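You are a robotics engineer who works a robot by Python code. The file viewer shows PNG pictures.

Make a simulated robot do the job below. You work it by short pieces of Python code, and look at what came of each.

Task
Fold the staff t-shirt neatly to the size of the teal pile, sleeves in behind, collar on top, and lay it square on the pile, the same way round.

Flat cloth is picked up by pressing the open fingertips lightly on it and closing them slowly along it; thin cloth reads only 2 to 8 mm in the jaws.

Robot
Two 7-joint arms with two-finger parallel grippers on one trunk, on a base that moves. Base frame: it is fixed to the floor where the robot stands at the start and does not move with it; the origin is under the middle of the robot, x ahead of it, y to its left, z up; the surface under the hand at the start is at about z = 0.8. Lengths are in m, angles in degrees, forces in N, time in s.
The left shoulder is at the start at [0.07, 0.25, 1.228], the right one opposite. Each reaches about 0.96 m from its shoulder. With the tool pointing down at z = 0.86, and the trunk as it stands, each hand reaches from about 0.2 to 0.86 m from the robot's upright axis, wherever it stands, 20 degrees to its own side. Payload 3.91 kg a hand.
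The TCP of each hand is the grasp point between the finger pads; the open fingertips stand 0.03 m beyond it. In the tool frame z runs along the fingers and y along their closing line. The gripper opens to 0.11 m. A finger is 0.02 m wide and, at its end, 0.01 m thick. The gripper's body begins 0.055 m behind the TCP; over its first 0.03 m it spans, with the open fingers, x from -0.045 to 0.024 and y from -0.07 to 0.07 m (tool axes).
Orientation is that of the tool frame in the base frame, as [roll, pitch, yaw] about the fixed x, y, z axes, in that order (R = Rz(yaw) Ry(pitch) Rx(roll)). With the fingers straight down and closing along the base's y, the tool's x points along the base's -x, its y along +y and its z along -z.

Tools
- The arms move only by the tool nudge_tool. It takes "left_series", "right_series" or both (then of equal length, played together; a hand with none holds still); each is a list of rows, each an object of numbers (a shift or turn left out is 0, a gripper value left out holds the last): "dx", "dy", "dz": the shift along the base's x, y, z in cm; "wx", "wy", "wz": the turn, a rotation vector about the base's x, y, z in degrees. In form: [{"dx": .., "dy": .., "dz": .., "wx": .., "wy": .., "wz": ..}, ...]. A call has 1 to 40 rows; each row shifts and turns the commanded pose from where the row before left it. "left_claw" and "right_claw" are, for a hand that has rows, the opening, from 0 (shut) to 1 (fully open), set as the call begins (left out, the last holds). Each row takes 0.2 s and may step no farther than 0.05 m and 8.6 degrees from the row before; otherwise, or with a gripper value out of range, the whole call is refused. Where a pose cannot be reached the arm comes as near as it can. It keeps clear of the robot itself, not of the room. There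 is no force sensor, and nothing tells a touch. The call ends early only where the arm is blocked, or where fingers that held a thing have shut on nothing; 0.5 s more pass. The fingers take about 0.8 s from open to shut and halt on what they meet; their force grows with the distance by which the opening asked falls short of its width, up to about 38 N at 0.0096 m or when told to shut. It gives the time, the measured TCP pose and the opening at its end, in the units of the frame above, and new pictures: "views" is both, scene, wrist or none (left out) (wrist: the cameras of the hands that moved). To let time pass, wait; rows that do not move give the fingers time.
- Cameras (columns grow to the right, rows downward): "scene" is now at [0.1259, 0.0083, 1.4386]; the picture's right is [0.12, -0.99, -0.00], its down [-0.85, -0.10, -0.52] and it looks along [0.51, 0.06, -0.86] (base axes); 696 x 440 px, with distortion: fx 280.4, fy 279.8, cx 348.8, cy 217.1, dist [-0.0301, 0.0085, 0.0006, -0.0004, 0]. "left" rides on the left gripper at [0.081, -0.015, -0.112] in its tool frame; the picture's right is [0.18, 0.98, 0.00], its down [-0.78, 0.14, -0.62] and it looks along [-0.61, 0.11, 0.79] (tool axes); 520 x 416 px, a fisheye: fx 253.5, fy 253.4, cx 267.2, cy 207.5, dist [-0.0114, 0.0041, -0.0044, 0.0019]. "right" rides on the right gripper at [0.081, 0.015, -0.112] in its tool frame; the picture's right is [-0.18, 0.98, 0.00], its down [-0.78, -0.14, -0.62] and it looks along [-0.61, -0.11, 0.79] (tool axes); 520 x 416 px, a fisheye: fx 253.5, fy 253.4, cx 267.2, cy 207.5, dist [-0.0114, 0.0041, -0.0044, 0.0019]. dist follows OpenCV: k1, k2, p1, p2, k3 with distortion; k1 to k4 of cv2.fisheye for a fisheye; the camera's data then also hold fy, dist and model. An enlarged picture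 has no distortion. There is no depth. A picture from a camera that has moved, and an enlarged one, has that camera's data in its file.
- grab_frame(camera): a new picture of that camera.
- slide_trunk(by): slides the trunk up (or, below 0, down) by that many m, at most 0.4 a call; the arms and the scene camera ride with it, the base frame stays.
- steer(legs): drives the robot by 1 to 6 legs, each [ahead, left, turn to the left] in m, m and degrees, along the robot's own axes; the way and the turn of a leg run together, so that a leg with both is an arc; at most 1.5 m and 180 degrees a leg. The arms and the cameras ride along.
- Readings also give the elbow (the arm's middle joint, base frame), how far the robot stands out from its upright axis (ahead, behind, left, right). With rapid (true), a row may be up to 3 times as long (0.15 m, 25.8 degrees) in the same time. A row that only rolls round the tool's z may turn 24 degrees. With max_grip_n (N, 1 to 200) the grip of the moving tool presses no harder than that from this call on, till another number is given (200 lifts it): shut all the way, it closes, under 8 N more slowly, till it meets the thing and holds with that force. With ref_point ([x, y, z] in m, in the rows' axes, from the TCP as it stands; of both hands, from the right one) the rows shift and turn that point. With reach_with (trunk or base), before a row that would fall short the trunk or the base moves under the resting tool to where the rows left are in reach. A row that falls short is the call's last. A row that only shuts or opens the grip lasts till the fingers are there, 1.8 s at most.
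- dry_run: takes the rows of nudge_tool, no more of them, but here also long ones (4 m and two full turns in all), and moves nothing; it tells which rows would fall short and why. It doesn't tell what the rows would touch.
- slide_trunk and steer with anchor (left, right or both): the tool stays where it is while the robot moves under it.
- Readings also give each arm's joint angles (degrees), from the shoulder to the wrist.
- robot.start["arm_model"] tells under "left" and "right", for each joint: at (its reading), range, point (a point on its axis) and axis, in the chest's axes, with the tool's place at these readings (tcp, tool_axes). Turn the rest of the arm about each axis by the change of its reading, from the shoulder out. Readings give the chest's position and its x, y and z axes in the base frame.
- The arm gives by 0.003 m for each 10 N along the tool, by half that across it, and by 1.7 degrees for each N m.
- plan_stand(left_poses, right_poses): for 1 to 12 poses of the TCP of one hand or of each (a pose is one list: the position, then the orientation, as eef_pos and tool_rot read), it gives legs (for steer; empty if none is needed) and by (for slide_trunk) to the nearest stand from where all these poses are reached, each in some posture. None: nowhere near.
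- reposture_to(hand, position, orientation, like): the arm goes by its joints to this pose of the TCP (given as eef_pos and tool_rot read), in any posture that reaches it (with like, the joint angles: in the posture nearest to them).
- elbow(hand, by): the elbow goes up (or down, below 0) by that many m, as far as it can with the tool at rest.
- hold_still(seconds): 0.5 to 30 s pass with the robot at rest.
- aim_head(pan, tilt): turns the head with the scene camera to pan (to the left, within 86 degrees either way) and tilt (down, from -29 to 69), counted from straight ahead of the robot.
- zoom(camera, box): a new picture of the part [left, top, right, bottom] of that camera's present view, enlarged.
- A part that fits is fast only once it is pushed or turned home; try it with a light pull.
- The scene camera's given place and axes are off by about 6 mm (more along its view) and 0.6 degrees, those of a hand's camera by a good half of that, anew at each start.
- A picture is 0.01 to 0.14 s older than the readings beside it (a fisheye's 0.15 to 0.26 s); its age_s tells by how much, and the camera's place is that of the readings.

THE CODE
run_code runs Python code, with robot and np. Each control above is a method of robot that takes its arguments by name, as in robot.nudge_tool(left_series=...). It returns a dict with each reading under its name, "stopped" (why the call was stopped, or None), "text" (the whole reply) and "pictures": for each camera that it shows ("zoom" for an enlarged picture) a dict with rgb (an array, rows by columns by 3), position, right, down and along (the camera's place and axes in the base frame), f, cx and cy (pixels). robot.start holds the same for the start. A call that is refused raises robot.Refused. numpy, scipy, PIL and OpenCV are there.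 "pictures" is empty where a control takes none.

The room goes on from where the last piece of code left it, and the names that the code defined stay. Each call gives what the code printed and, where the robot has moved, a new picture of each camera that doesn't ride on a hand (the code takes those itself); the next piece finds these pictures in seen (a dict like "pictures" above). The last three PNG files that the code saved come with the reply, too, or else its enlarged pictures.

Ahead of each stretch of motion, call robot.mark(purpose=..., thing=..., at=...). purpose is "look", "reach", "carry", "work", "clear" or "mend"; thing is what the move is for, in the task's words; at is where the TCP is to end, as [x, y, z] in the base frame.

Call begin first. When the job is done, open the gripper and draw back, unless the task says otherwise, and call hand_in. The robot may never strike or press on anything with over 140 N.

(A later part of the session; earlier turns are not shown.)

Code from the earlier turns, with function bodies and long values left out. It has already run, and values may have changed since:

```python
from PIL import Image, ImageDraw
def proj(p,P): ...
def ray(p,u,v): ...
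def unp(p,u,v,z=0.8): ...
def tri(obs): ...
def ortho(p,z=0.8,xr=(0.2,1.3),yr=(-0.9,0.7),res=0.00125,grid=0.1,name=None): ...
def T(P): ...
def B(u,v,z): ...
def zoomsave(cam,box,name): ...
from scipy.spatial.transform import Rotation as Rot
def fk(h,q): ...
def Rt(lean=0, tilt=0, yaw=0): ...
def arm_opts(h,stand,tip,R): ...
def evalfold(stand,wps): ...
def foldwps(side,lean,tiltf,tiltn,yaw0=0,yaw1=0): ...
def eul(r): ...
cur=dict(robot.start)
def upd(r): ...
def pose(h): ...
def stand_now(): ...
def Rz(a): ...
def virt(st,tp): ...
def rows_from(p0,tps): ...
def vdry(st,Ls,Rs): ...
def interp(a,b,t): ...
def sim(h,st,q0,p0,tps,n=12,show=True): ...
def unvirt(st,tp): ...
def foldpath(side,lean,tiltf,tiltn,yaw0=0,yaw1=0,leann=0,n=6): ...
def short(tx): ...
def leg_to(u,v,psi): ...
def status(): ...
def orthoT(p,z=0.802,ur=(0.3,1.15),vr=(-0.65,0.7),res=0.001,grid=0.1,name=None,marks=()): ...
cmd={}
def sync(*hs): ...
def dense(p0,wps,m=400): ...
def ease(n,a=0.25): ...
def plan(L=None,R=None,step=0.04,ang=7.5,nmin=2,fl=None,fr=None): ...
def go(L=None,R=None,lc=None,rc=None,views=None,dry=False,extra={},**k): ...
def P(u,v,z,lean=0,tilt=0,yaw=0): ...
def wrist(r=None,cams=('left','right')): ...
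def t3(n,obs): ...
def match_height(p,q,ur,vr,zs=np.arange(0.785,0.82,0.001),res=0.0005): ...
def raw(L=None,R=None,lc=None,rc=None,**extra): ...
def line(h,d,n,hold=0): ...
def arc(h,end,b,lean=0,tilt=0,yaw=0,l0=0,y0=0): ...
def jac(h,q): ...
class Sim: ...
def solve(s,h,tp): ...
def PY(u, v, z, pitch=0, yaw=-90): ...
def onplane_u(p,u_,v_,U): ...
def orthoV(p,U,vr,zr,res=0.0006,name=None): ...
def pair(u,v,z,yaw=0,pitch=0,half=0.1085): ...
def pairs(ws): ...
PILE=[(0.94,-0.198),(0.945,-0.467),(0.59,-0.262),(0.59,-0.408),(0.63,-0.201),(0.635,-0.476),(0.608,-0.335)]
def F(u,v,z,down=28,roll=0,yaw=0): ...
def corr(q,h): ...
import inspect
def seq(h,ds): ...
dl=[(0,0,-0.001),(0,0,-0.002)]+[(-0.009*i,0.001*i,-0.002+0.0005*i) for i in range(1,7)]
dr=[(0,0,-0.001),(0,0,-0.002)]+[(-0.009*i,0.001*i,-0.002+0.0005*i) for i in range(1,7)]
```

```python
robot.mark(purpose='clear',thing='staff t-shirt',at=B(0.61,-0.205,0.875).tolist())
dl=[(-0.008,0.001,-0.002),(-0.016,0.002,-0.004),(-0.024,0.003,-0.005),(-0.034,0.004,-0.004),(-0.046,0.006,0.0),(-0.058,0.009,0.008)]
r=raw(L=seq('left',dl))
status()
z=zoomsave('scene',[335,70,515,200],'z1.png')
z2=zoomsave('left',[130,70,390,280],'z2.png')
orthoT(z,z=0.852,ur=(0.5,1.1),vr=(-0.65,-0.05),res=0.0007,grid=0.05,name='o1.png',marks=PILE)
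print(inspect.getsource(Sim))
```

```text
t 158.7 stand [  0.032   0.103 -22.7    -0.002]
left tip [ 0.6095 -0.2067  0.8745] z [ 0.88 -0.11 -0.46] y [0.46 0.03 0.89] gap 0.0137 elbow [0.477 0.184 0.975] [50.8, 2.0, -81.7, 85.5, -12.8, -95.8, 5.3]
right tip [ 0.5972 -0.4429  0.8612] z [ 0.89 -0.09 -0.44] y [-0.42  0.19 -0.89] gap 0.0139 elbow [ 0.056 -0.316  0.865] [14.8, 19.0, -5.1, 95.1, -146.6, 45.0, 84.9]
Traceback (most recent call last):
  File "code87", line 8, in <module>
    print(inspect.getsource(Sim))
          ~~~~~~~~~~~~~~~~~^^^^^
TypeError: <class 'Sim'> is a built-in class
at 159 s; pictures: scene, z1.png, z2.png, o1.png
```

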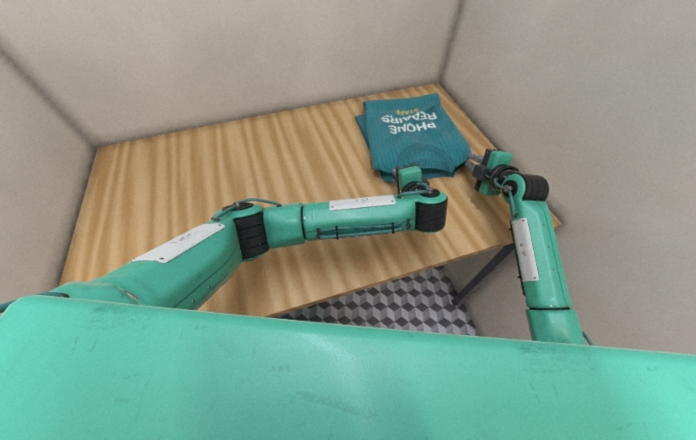

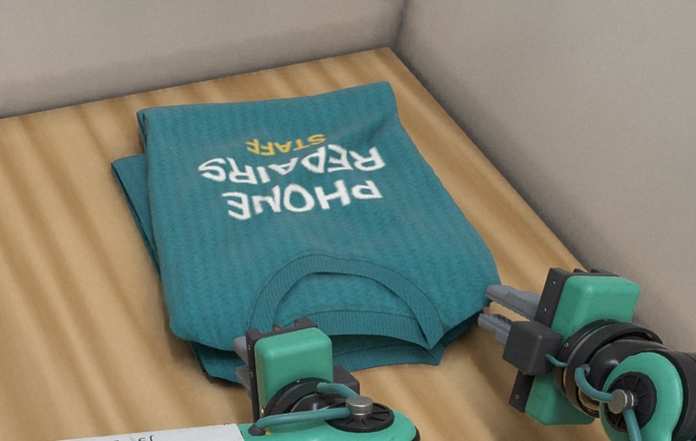

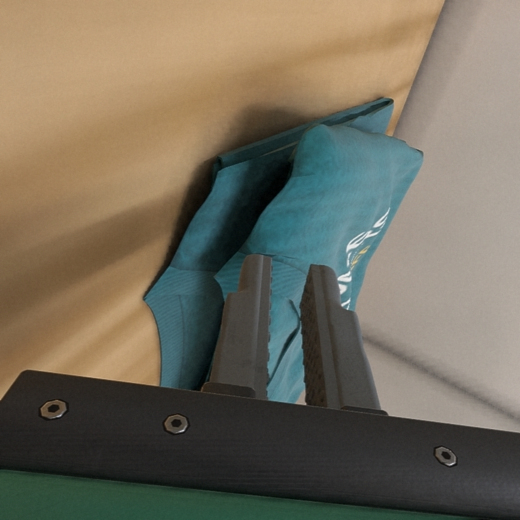

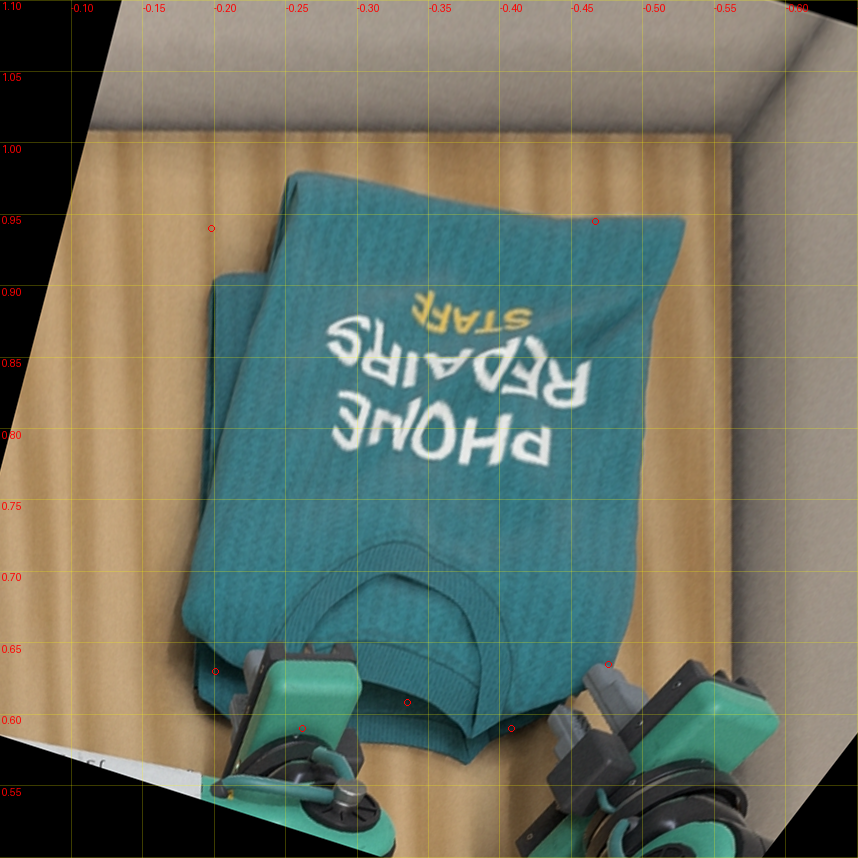

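```python
zs=zoomsave('scene',[355,85,485,175],'z1.png')
zl=zoomsave('left',[190,100,360,236],'z2.png')
zr=zoomsave('right',[170,110,350,254],'z3.png')
```

```text
at 159 s; pictures: z1.png, z2.png, z3.png
```

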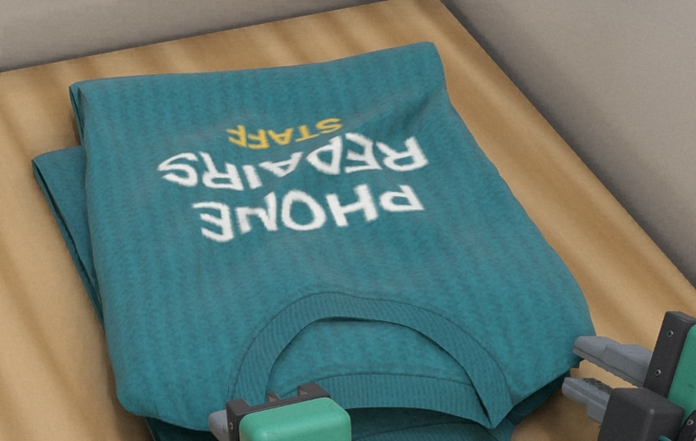

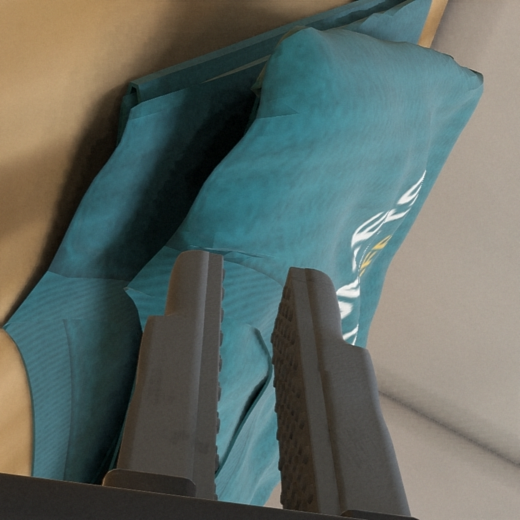

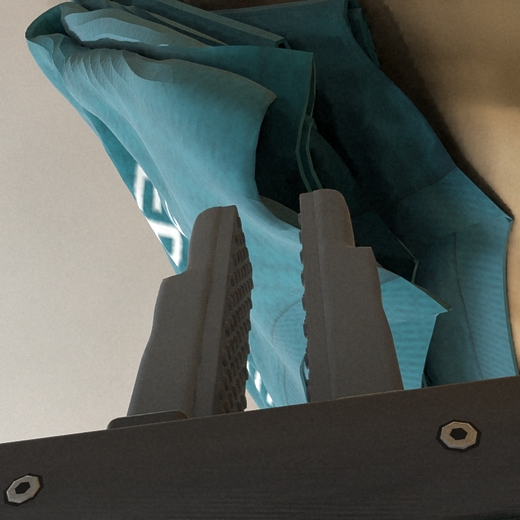

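```python
zl_=corr(zl,'left'); zr_=corr(zr,'right')
t3('L shoulder',[(zs,122,404),(zl_,281,42)])
t3('L shoulder2',[(zs,117,392),(zl_,308,27)])
t3('far-left mine',[(zs,80,82),(zl_,483,78)])
t3('R collar tip',[(zs,493,429),(zr_,447,310)])
t3('far-right mine',[(zs,433,43),(zr_,28,33)])
t3('R shoulder',[(zs,594,330),(zr_,275,97)])
t3('R shoulder',[(zs,580,362),(zr_,258,195)])
# epipolar curves
def epi(src,uv,dst,zsr=(0.81,0.90)):
    return [(round(z,3),T(unp(src,*uv,z)).round(3)[:2].tolist(),proj(dst,unp(src,*uv,z)).round().tolist()) for z in np.arange(zsr[0],zsr[1],0.01)]
for uv in [(275,97),(258,195),(312,52),(283,38)]:
    print(uv); [print('  ',e) for e in epi(zr_,uv,zs)]
for uv in [(281,42),(255,90),(125,288)]:
    print(uv); [print('  ',e) for e in epi(zl_,uv,zs,(0.81,0.88))]
w=wrist()
```

```text
L shoulder [ 0.6769 -0.1791  0.8421] [0.0028 0.0028]
L shoulder2 [ 0.6827 -0.1761  0.847 ] [0.0043 0.0043]
far-left mine [ 0.9539 -0.2463  0.8696] [0.0049 0.0049]
R collar tip [ 0.599  -0.3966  0.8245] [0.0034 0.0034]
far-right mine [ 0.9135 -0.5045  0.872 ] [0.0036 0.0036]
R shoulder [ 0.6296 -0.4701  0.8472] [0.0118 0.0118]
R shoulder [ 0.6088 -0.4491  0.8587] [0.0017 0.0017]
(275, 97)
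   (np.float64(0.81), [0.706, -0.447], [474.0, 320.0])
   (np.float64(0.82), [0.677, -0.453], [508.0, 335.0])
   (np.float64(0.83), [0.648, -0.459], [544.0, 352.0])
   (np.float64(0.84), [0.619, -0.465], [582.0, 369.0])
   (np.float64(0.85), [0.591, -0.471], [622.0, 387.0])
   (np.float64(0.86), [0.562, -0.477], [664.0, 407.0])
   (np.float64(0.87), [0.533, -0.484], [709.0, 427.0])
   (np.float64(0.88), [0.505, -0.49], [756.0, 449.0])
   (np.float64(0.89), [0.476, -0.496], [806.0, 472.0])
(258, 195)
   (np.float64(0.81), [0.788, -0.388], [340.0, 259.0])
   (np.float64(0.82), [0.75, -0.401], [384.0, 279.0])
   (np.float64(0.83), [0.712, -0.413], [432.0, 301.0])
   (np.float64(0.84), [0.674, -0.426], [482.0, 324.0])
   (np.float64(0.85), [0.636, -0.439], [535.0, 348.0])
   (np.float64(0.86), [0.598, -0.452], [592.0, 374.0])
   (np.float64(0.87), [0.56, -0.464], [653.0, 402.0])
   (np.float64(0.88), [0.522, -0.477], [718.0, 432.0])
   (np.float64(0.89), [0.484, -0.49], [788.0, 463.0])
(312, 52)
   (np.float64(0.81), [0.657, -0.464], [533.0, 363.0])
   (np.float64(0.82), [0.634, -0.469], [563.0, 375.0])
   (np.float64(0.83), [0.611, -0.473], [594.0, 388.0])
   (np.float64(0.84), [0.588, -0.477], [626.0, 401.0])
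   (np.float64(0.85), [0.564, -0.481], [660.0, 415.0])
   (np.float64(0.86), [0.541, -0.485], [696.0, 429.0])
   (np.float64(0.87), [0.518, -0.489], [733.0, 444.0])
   (np.float64(0.88), [0.494, -0.493], [773.0, 461.0])
   (np.float64(0.89), [0.471, -0.497], [814.0, 478.0])
(283, 38)
   (np.float64(0.81), [0.677, -0.469], [525.0, 342.0])
   (np.float64(0.82), [0.651, -0.473], [555.0, 355.0])
   (np.float64(0.83), [0.626, -0.476], [586.0, 370.0])
   (np.float64(0.84), [0.6, -0.48], [619.0, 385.0])
   (np.float64(0.85), [0.575, -0.484], [654.0, 401.0])
   (np.float64(0.86), [0.549, -0.487], [690.0, 418.0])
   (np.float64(0.87), [0.524, -0.491], [729.0, 436.0])
   (np.float64(0.88), [0.499, -0.494], [770.0, 455.0])
   (np.float64(0.89), [0.473, -0.498], [813.0, 475.0])
(281, 42)
   (np.float64(0.81), [0.759, -0.203], [105.0, 345.0])
   (np.float64(0.82), [0.733, -0.195], [107.0, 363.0])
   (np.float64(0.83), [0.707, -0.186], [110.0, 382.0])
   (np.float64(0.84), [0.682, -0.178], [112.0, 402.0])
   (np.float64(0.85), [0.656, -0.169], [115.0, 423.0])
   (np.float64(0.86), [0.63, -0.161], [118.0, 446.0])
   (np.float64(0.87), [0.605, -0.153], [122.0, 470.0])
(255, 90)
   (np.float64(0.81), [0.743, -0.218], [135.0, 355.0])
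   (np.float64(0.82), [0.719, -0.209], [135.0, 373.0])
   (np.float64(0.83), [0.695, -0.199], [136.0, 391.0])
   (np.float64(0.84), [0.671, -0.189], [136.0, 411.0])
   (np.float64(0.85), [0.647, -0.179], [136.0, 431.0])
   (np.float64(0.86), [0.622, -0.169], [137.0, 453.0])
   (np.float64(0.87), [0.598, -0.16], [137.0, 476.0])
(125, 288)
   (np.float64(0.81), [0.663, -0.273], [260.0, 423.0])
   (np.float64(0.82), [0.646, -0.258], [252.0, 436.0])
   (np.float64(0.83), [0.63, -0.243], [243.0, 450.0])
   (np.float64(0.84), [0.613, -0.228], [233.0, 465.0])
   (np.float64(0.85), [0.596, -0.213], [223.0, 480.0])
   (np.float64(0.86), [0.579, -0.198], [213.0, 496.0])
   (np.float64(0.87), [0.562, -0.184], [202.0, 513.0])
at 159 s; pictures: left.png, right.png
```

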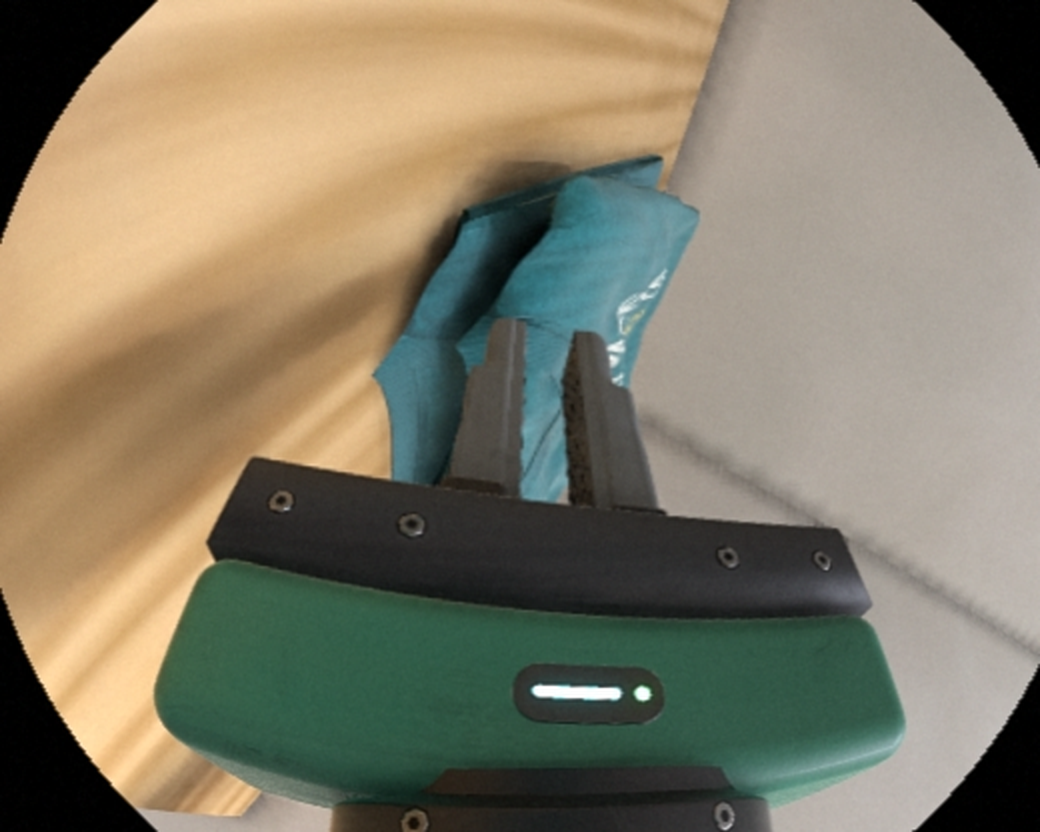

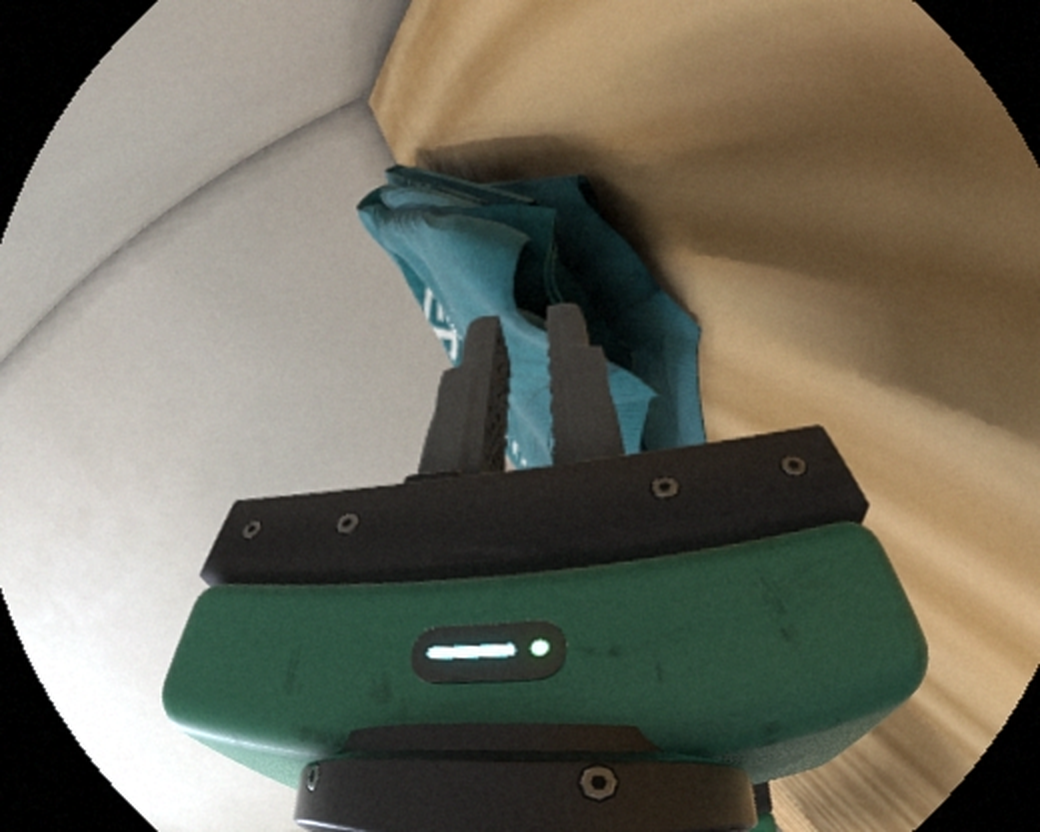

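```python
def PP(u,v,z,pitch,az,yaw):
    # vertical tool with yaw, then pitched so that the fingers point toward azimuth az
    R=Rz(az)@Rot.from_euler('y',-pitch,degrees=True).as_matrix()@Rz(-az)@Rt(0,0,yaw)
    return (np.array([u,v,z],float),R)
def ridepose(tp,s_from,s_to):
    M=Rz(s_to[2]-s_from[2]); return (M@(tp[0]-[s_from[0],s_from[1],s_from[3]])+[s_to[0],s_to[1],s_to[3]],M@tp[1])
s0=np.array(stand_now())
for st in [(0.30,0.0,-22.7,0),(0.30,0.03,-22.7,0),(0.28,-0.02,-22.7,0)]:
  for yr in (125,):
    print('=====',st,yr)
    Lp=PP(0.97,-0.27,0.94,15,0,-10); Rp=PP(0.88,-0.46,0.94,10,-10,yr)
    S=Sim()
    La=ridepose(Lp,st,s0); Ra=ridepose(Rp,st,s0)
    S.move('A',L=[La],R=[Ra])
    S.move('B',st=st,ride=('left','right'))
    S.move('C',L=[PP(1.025,-0.33,0.90,15,0,-10),PP(1.025,-0.33,0.82,15,0,-10)],R=[PP(0.93,-0.495,0.90,0,0,yr),PP(0.93,-0.495,0.82,0,0,yr)])
    S.move('D',L=[PP(0.95,-0.27,0.82,15,0,0)],R=[PP(0.91,-0.43,0.82,0,0,yr+10)])
```

```text
===== (0.3, 0.0, -22.7, 0) 125
A [  0.03   0.1  -22.7   -0.  ]
    l [  52   -9  -30   67    7 -108   43] tip [ 0.7  -0.17  0.94] elb [0.46 0.12 1.  ] vext 0.177 err 0.0
    r [  53   21  -36   80 -138  105   63] tip [ 0.61 -0.36  0.94] elb [ 0.23 -0.39  1.01] vext -0.399 err 0.0
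B [  0.3   0.  -22.7   0. ]
    l [  52   -9  -30   67    7 -108   43] tip [ 0.97 -0.27  0.94] elb [0.73 0.01 1.  ] vext 0.109 err 0.0
    r [  53   21  -36   80 -138  105   63] tip [ 0.88 -0.46  0.94] elb [ 0.5  -0.5   1.02] vext -0.496 err 0.0
C [  0.3   0.  -22.7   0. ]
    l [ 65 -19 -29  19   7 -75  42] tip [ 1.02 -0.33  0.82] elb [ 0.73 -0.05  1.09] vext 0.003 err 0.0
    r [  60   11  -41   42 -140   92   50] tip [ 0.93 -0.5   0.82] elb [ 0.56 -0.45  1.04] vext -0.493 err 0.0
D [  0.3   0.  -22.7   0. ]
    l [ 43 -10 -31  64   2 -97  53] tip [ 0.95 -0.27  0.82] elb [0.69 0.03 0.95] vext 0.027 err 0.0
    r [  54   12  -43   57 -140   97   50] tip [ 0.91 -0.43  0.82] elb [ 0.54 -0.45  1.01] vext -0.449 err 0.0
===== (0.3, 0.03, -22.7, 0) 125
A [  0.03   0.1  -22.7   -0.  ]
    l [  55  -12  -30   61    7 -105   44] tip [ 0.7  -0.2   0.94] elb [0.46 0.09 1.02] vext 0.175 err 0.0
    r [  54   22  -36   78 -137  104   60] tip [ 0.61 -0.39  0.94] elb [ 0.23 -0.4   1.02] vext -0.408 err 0.0
B [  0.3    0.03 -22.7    0.  ]
    l [  55  -12  -30   61    7 -105   44] tip [ 0.97 -0.27  0.94] elb [0.72 0.02 1.02] vext 0.089 err 0.0
    r [  54   22  -36   78 -137  104   60] tip [ 0.88 -0.46  0.94] elb [ 0.5  -0.48  1.02] vext -0.477 err 0.0
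C [  0.3    0.03 -22.7    0.  ]
    l [ 71  -8 -86  34  59 -73  59] tip [ 1.02 -0.33  0.82] elb [0.77 0.02 1.11] vext 0.021 err 0.019
    r [  62   11  -41   37 -140   90   46] tip [ 0.93 -0.5   0.82] elb [ 0.57 -0.42  1.06] vext -0.474 err 0.0
D [  0.3    0.03 -22.7    0.  ]
    l [ 72 -23 -90   2  72 -71  52] tip [ 0.95 -0.27  0.82] elb [ 0.71 -0.06  1.12] vext -0.056 err 0.067
    r [  55   13  -43   54 -139   96   46] tip [ 0.91 -0.43  0.82] elb [ 0.54 -0.43  1.02] vext -0.426 err 0.0
===== (0.28, -0.02, -22.7, 0) 125
A [  0.03   0.1  -22.7   -0.  ]
    l [  53   -7  -29   67    8 -107   41] tip [ 0.72 -0.15  0.94] elb [0.47 0.13 1.  ] vext 0.179 err 0.0
    r [  55   17  -37   77 -140  105   64] tip [ 0.63 -0.34  0.94] elb [ 0.25 -0.38  1.02] vext -0.389 err 0.0
B [  0.28  -0.02 -22.7    0.  ]
    l [  53   -7  -29   67    8 -107   41] tip [ 0.97 -0.27  0.94] elb [0.72 0.01 1.  ] vext 0.122 err 0.0
    r [  55   17  -37   77 -140  105   64] tip [ 0.88 -0.46  0.94] elb [ 0.5  -0.5   1.02] vext -0.5 err 0.0
C [  0.28  -0.02 -22.7    0.  ]
    l [ 65 -16 -29  19   8 -75  40] tip [ 1.02 -0.33  0.82] elb [ 0.72 -0.06  1.09] vext -0.003 err 0.0
    r [  62    7  -41   36 -141   90   49] tip [ 0.93 -0.5   0.82] elb [ 0.56 -0.45  1.06] vext -0.497 err 0.0
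D [  0.28  -0.02 -22.7    0.  ]
    l [ 43  -7 -30  64   4 -96  52] tip [ 0.95 -0.27  0.82] elb [0.68 0.02 0.95] vext 0.02 err 0.0
    r [  56    8  -44   52 -141   96   49] tip [ 0.91 -0.43  0.82] elb [ 0.54 -0.45  1.02] vext -0.448 err 0.0
at 159 s; pictures: none, as the robot has not moved
```

```python
za=zoomsave('scene',[345,90,405,128],'z1.png')
zb=zoomsave('right',[170,60,310,172],'z2.png')
zc=zoomsave('left',[270,60,370,140],'z3.png')
```

```text
at 159 s; pictures: z1.png, z2.png, z3.png
```

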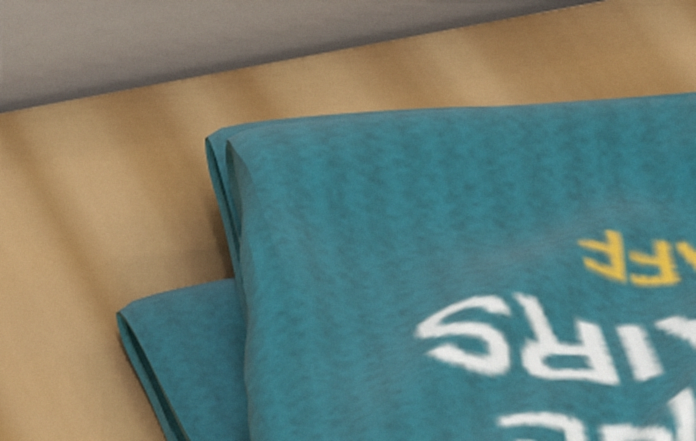

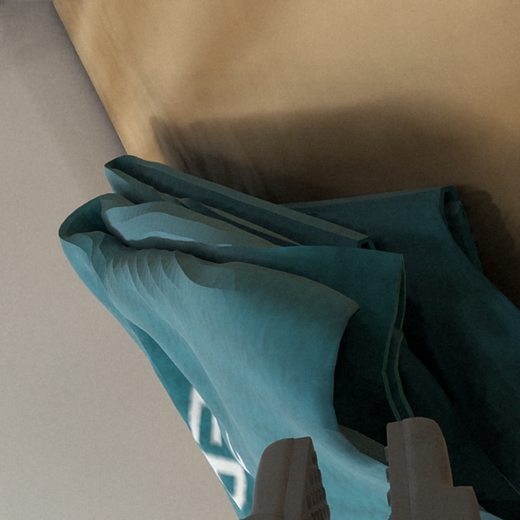

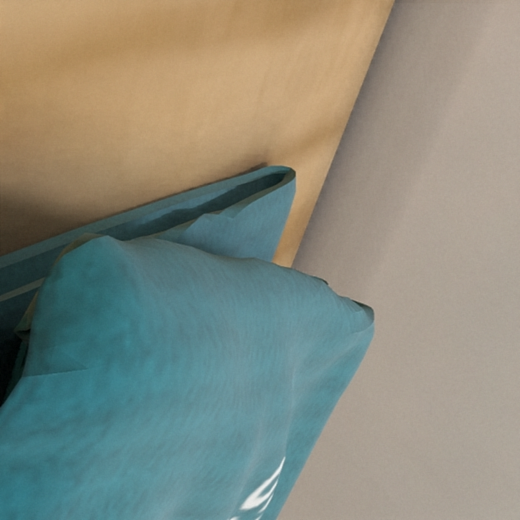

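```python
zb_=corr(zb,'right'); zc_=corr(zc,'left')
def show(n,p,uv,zs_):
    print(n,[ (z,T(unp(p,*uv,z)).round(3)[:2].tolist()) for z in zs_])
show('bot FL scene',za,(118,315),(0.81,0.815,0.82))
show('bot FL left',zc_,(295,175),(0.81,0.815,0.82))
show('top FL left?',zc_,(326,282),(0.828,0.833,0.838))
show('corner scene',za,(207,140),(0.83,0.84,0.85,0.86,0.87))
show('corner left',zc_,(373,315),(0.84,0.85,0.86,0.87))
t3('x',[(za,207,140),(zc_,373,315)]); t3('y',[(za,207,140),(zc_,326,282)]); t3('bot',[(za,118,315),(zc_,295,175)])
show('bot R shoulder top',zb_,(442,190),(0.808,0.812,0.816))
show('top R shoulder top',zb_,(360,240),(0.825,0.829,0.833))
show('top FR top',zb_,(106,165),(0.828,0.833,0.838))
show('top FR bottom',zb_,(125,155),(0.815,0.818,0.821))
show('hem R',zb_,(403,255),(0.82,0.83,0.835,0.84))
show('bot R edge',zb_,(290,205),(0.808,0.812,0.816))
```

```text
bot FL scene [(0.81, [0.956, -0.218]), (0.815, [0.95, -0.215]), (0.82, [0.944, -0.213])]
bot FL left [(0.81, [1.0, -0.215]), (0.815, [0.976, -0.21]), (0.82, [0.952, -0.206])]
top FL left? [(0.828, [1.076, -0.269]), (0.833, [1.042, -0.26]), (0.838, [1.009, -0.251])]
corner scene [(0.83, [1.006, -0.263]), (0.84, [0.992, -0.258]), (0.85, [0.978, -0.253]), (0.86, [0.964, -0.248]), (0.87, [0.95, -0.242])]
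corner left [(0.84, [1.231, -0.317]), (0.85, [1.134, -0.291]), (0.86, [1.038, -0.265]), (0.87, [0.942, -0.238])]
x [ 0.9511 -0.2418  0.8691] [0.0009 0.0009]
y [ 0.9888 -0.2514  0.842 ] [0.0054 0.0054]
bot [ 0.9378 -0.2069  0.8239] [0.0042 0.0042]
bot R shoulder top [(0.808, [0.629, -0.478]), (0.812, [0.621, -0.479]), (0.816, [0.613, -0.48])]
top R shoulder top [(0.825, [0.643, -0.474]), (0.829, [0.633, -0.475]), (0.833, [0.622, -0.477])]
top FR top [(0.828, [0.96, -0.522]), (0.833, [0.924, -0.52]), (0.838, [0.888, -0.519])]
top FR bottom [(0.815, [0.967, -0.523]), (0.818, [0.948, -0.522]), (0.821, [0.93, -0.521])]
hem R [(0.82, [0.633, -0.468]), (0.83, [0.61, -0.472]), (0.835, [0.599, -0.474]), (0.84, [0.587, -0.477])]
bot R edge [(0.808, [0.739, -0.481]), (0.812, [0.726, -0.481]), (0.816, [0.713, -0.482])]
at 159 s; pictures: none, as the robot has not moved
```

```python
st=(0.31,-0.005,-22.7,0)
Lp=PP(0.99,-0.28,0.945,18,-5,-10); Rp=PP(0.90,-0.465,0.945,6,-10,125)
La=ridepose(Lp,st,s0); Ra=ridepose(Rp,st,s0)
Lw=[(cmd['left'][0]+[0.005,0.005,0.03],interp(cmd['left'],La,0.2)[1]),La]
Rw=[(cmd['right'][0]+[-0.008,0.008,0.035],interp(cmd['right'],Ra,0.2)[1]),Ra]
S=Sim()
S.move('A',L=Lw,R=Rw)
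S.move('B',st=st,ride=('left','right'))
S.move('C',L=[PP(1.03,-0.31,0.89,18,-5,-10),PP(1.03,-0.31,0.815,18,-5,-10)],R=[PP(0.94,-0.50,0.89,0,0,125),PP(0.94,-0.50,0.812,0,0,125)])
S.move('D',L=[PP(0.957,-0.255,0.815,18,0,0)],R=[PP(0.913,-0.435,0.812,0,0,135)])
go(L=Lw,R=Rw,dry=True)
print(La[0],Ra[0],leg_to(*st[:3]))
```

```text
A [  0.03   0.1  -22.7   -0.  ]
    l [  52   -9  -29   68    5 -105   42] tip [ 0.71 -0.17  0.94] elb [0.46 0.12 1.  ] vext 0.176 err 0.0
    r [  57   19  -38   74 -136  107   63] tip [ 0.62 -0.36  0.94] elb [ 0.25 -0.39  1.03] vext -0.41 err 0.0
B [  0.31  -0.01 -22.7    0.  ]
    l [  52   -9  -29   68    5 -105   42] tip [ 0.99 -0.28  0.94] elb [0.74 0.01 1.  ] vext 0.108 err 0.0
    r [  57   19  -38   74 -136  107   63] tip [ 0.9  -0.46  0.94] elb [ 0.53 -0.5   1.03] vext -0.497 err 0.0
C [  0.31  -0.01 -22.7    0.  ]
    l [ 54 -13 -30  41   4 -82  42] tip [ 1.03 -0.31  0.82] elb [ 0.73 -0.02  1.02] vext 0.003 err 0.0
    r [  60   11  -42   41 -139   91   50] tip [ 0.94 -0.5   0.81] elb [ 0.57 -0.45  1.04] vext -0.494 err 0.0
D [  0.31  -0.01 -22.7    0.  ]
    l [ 39  -8 -31  70  -1 -97  53] tip [ 0.96 -0.26  0.82] elb [0.68 0.04 0.93] vext 0.04 err 0.0
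    r [  53   13  -44   59 -139   96   50] tip [ 0.91 -0.44  0.81] elb [ 0.54 -0.46  1.01] vext -0.456 err 0.0
DRY 16 every row is in reach
[ 0.7119 -0.1715  0.9427] [ 0.6219 -0.3565  0.9427] [0.2984248722454623, 0.007267262923980246, -3.552713678800501e-15]
at 159 s; pictures: scene
```

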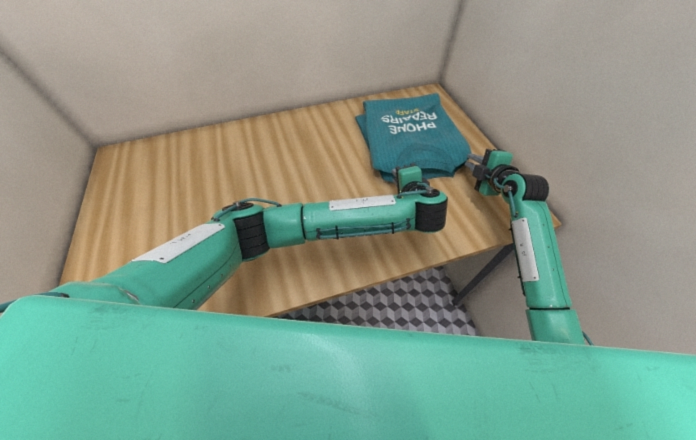

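```python
robot.mark(purpose='mend',thing='top shirt of the teal pile',at=B(0.90,-0.465,0.945).tolist())
r=go(L=Lw,R=Rw); status()
wA=wrist()
eR=T(cur['right_elbow']); print('right elbow v after ride',eR[1]-0.108)
if not r['stopped'] and eR[1]-0.108>-0.54:
    r=upd(robot.steer(legs=[leg_to(*st[:3])])); sync(); print(r['stopped']); status()
    wB=wrist()
```

```text
t 162.4 stand [  0.032   0.103 -22.7    -0.002]
left tip [ 0.7118 -0.1711  0.9431] z [ 0.31 -0.03 -0.95] y [0.17 0.99 0.03] gap 0.0137 elbow [0.458 0.119 0.997] [51.9, -9.0, -29.8, 69.7, 5.4, -106.5, 42.5]
right tip [ 0.6206 -0.3571  0.9433] z [ 0.1  -0.02 -1.  ] y [-0.82 -0.57 -0.07] gap 0.0139 elbow [ 0.246 -0.417  1.058] [60.9, 23.9, -47.7, 76.0, -127.1, 103.3, 68.0]
right elbow v after ride -0.5248011768430059
None
t 164.9 stand [  0.306  -0.002 -22.6    -0.002]
left tip [ 0.9879 -0.2772  0.9443] z [ 0.31 -0.03 -0.95] y [0.17 0.99 0.03] gap 0.0137 elbow [0.735 0.012 0.997] [51.8, -9.0, -29.9, 69.8, 5.3, -106.6, 42.6]
right tip [ 0.8969 -0.4632  0.9445] z [ 0.1  -0.02 -0.99] y [-0.82 -0.57 -0.07] gap 0.0139 elbow [ 0.523 -0.525  1.057] [60.9, 24.0, -47.7, 76.3, -127.1, 103.4, 68.1]
at 165 s; pictures: scene, left.png, right.png
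```

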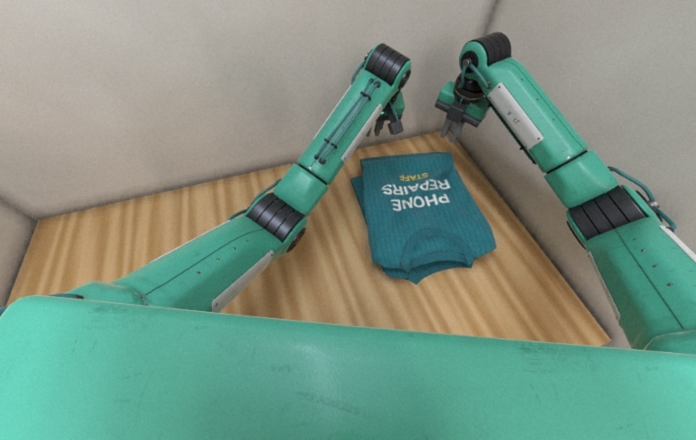

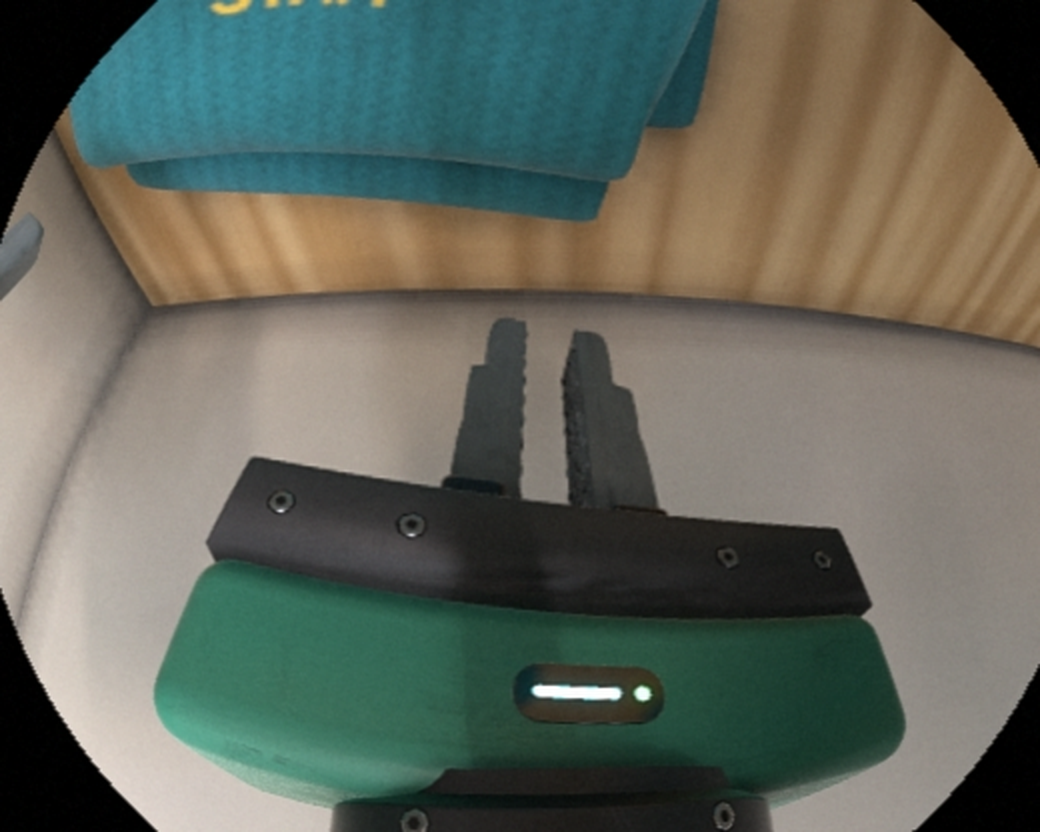

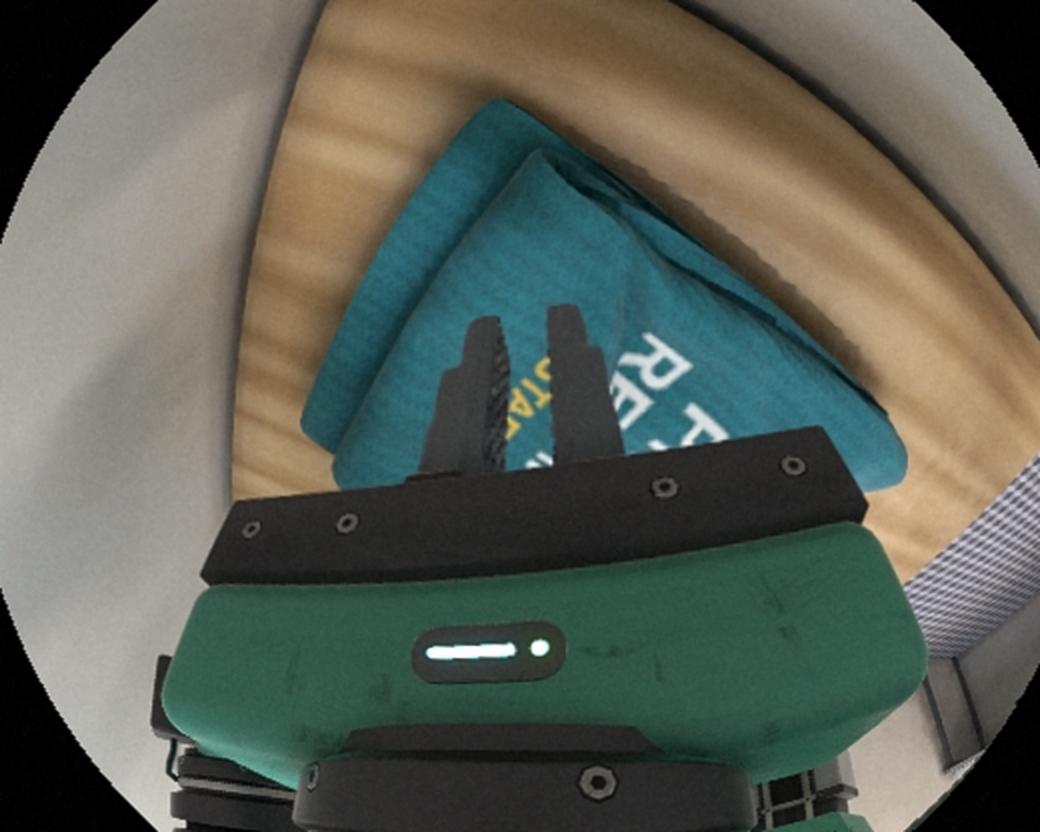

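```python
wl=corr(wB['left'],'left'); wr=corr(wB['right'],'right')
t3('top FL',[(wl,598/2,221/2),(wr,300/2,422/2)])
t3('top FR',[(wl,131/2,183/2),(wr,500/2,96/2)])
t3('mine FL',[(wl,626/2,178/2),(wr,332/2,470/2)])
t3('mine FR',[(wl,86/2,165/2),(wr,541/2,148/2)])
show('bot FL',wl,(694/2,126/2),(0.805,0.81,0.815))
show('top FL',wl,(598/2,221/2),(0.825,0.83))
show('top FR',wr,(500/2,96/2),(0.825,0.83))
zs=zoomsave('scene',[320,135,540,295],'z1.png')
a=orthoT(wl,z=0.828,ur=(0.8,1.1),vr=(-0.62,-0.12),res=0.0006,grid=0.05,marks=PILE)
b=orthoT(wr,z=0.828,ur=(0.6,1.1),vr=(-0.62,-0.12),res=0.0006,grid=0.05,marks=PILE)
I=Image.new('RGB',(a.width,a.height+b.height)); I.paste(a,(0,0)); I.paste(b,(0,a.height)); I.save('o2.png')
orthoT(zs,z=0.85,ur=(0.5,1.1),vr=(-0.65,-0.05),res=0.0007,grid=0.05,name='o1.png',marks=PILE)
```

```text
top FL [ 1.0171 -0.2517  0.8138] [0.0087 0.0087]
top FR [ 0.9549 -0.5219  0.8323] [0.0057 0.0057]
mine FL [ 0.9767 -0.2429  0.8368] [0.0079 0.0079]
mine FR [ 0.9227 -0.5097  0.8677] [0.004 0.004]
bot FL [(0.805, [0.967, -0.202]), (0.81, [0.965, -0.204]), (0.815, [0.963, -0.205])]
top FL [(0.825, [1.02, -0.25]), (0.83, [1.016, -0.251])]
top FR [(0.825, [0.95, -0.523]), (0.83, [0.95, -0.523])]
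at 165 s; pictures: z1.png, o2.png, o1.png
```

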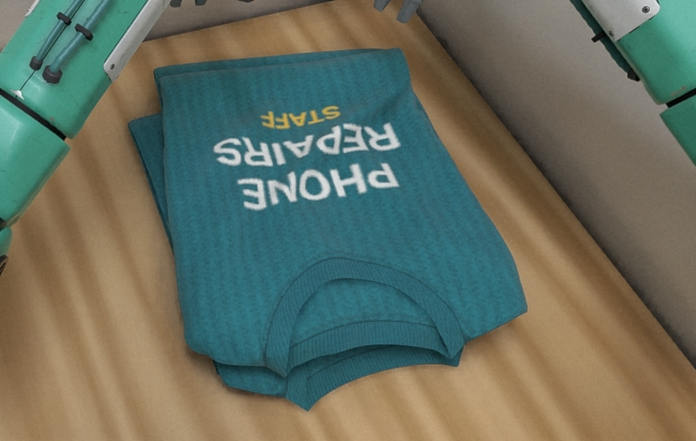

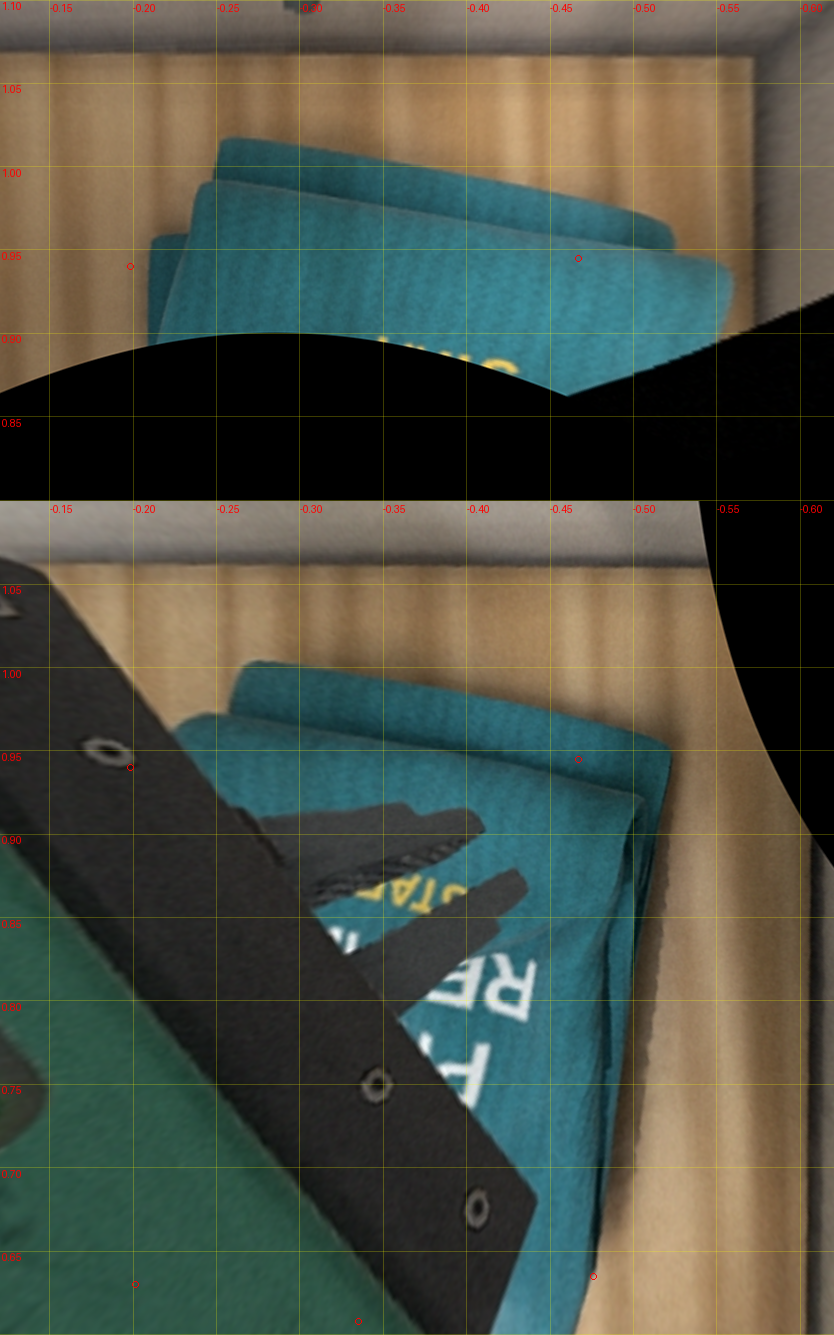

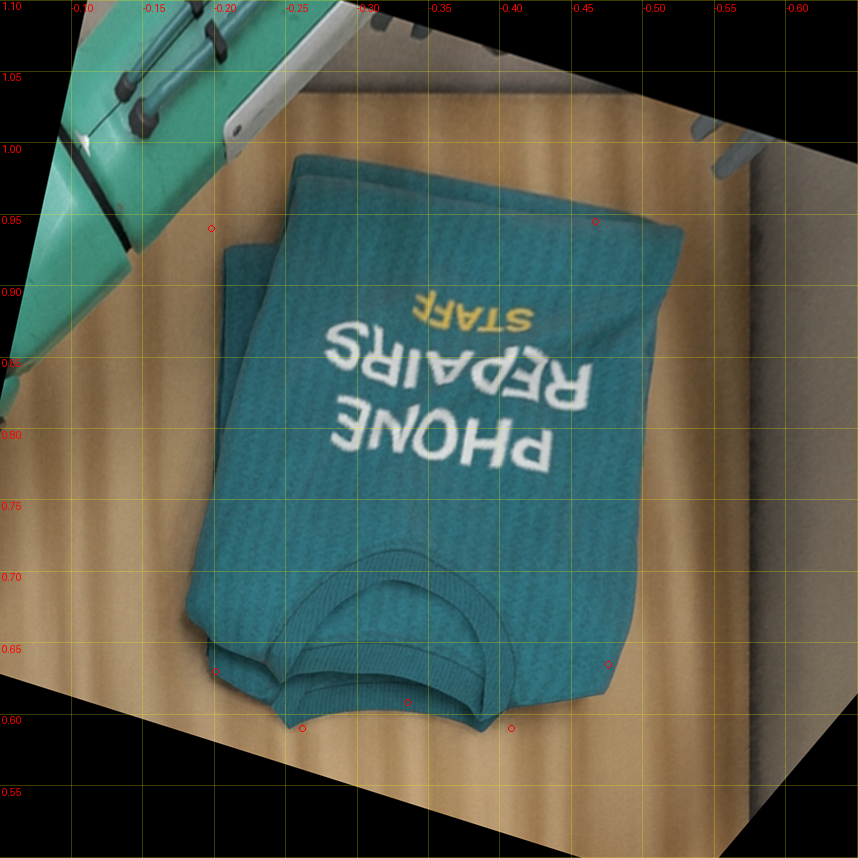

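```python
Lc=[PP(1.03,-0.302,0.89,18,-8,-10),PP(1.039,-0.304,0.819,18,-8,-10)]
Rc=[PP(0.936,-0.497,0.90,0,0,124),PP(0.939,-0.501,0.815,0,0,124)]
S=Sim(); S.move('C',L=Lc,R=Rc); S.move('D',L=[PP(0.98,-0.255,0.819,18,0,0)],R=[PP(0.9185,-0.448,0.815,0,0,134.5)])
robot.mark(purpose='mend',thing='top shirt of the teal pile',at=B(0.939,-0.501,0.845).tolist())
r=go(L=Lc,R=Rc,rc=1.0,step=0.022); status()
wC=wrist()
```

```text
C [  0.31  -0.   -22.6   -0.  ]
    l [ 56 -12 -29  39   5 -80  41] tip [ 1.04 -0.3   0.82] elb [ 0.73 -0.01  1.02] vext 0.008 err 0.0
    r [  63   13  -52   40 -130   88   52] tip [ 0.94 -0.5   0.82] elb [ 0.57 -0.46  1.06] vext -0.515 err 0.0
D [  0.31  -0.   -22.6   -0.  ]
    l [ 43  -8 -30  65   1 -95  52] tip [ 0.98 -0.26  0.82] elb [0.7  0.04 0.95] vext 0.036 err 0.0
    r [  59   15  -54   55 -129   92   52] tip [ 0.92 -0.45  0.82] elb [ 0.55 -0.47  1.03] vext -0.473 err 0.0
t 167.6 stand [  0.306  -0.002 -22.6    -0.002]
left tip [ 1.04   -0.3047  0.8178] z [ 0.31 -0.04 -0.95] y [0.17 0.99 0.01] gap 0.0137 elbow [ 0.731 -0.008  1.012] [54.1, -12.0, -29.3, 43.0, 4.3, -82.6, 41.7]
right tip [ 0.9404 -0.5017  0.8132] z [-0.  0. -1.] y [-0.83 -0.56  0.  ] gap 0.1098 elbow [ 0.568 -0.474  1.056] [62.5, 14.5, -53.1, 44.0, -128.8, 89.1, 54.2]
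at 168 s; pictures: scene, left.png, right.png
```

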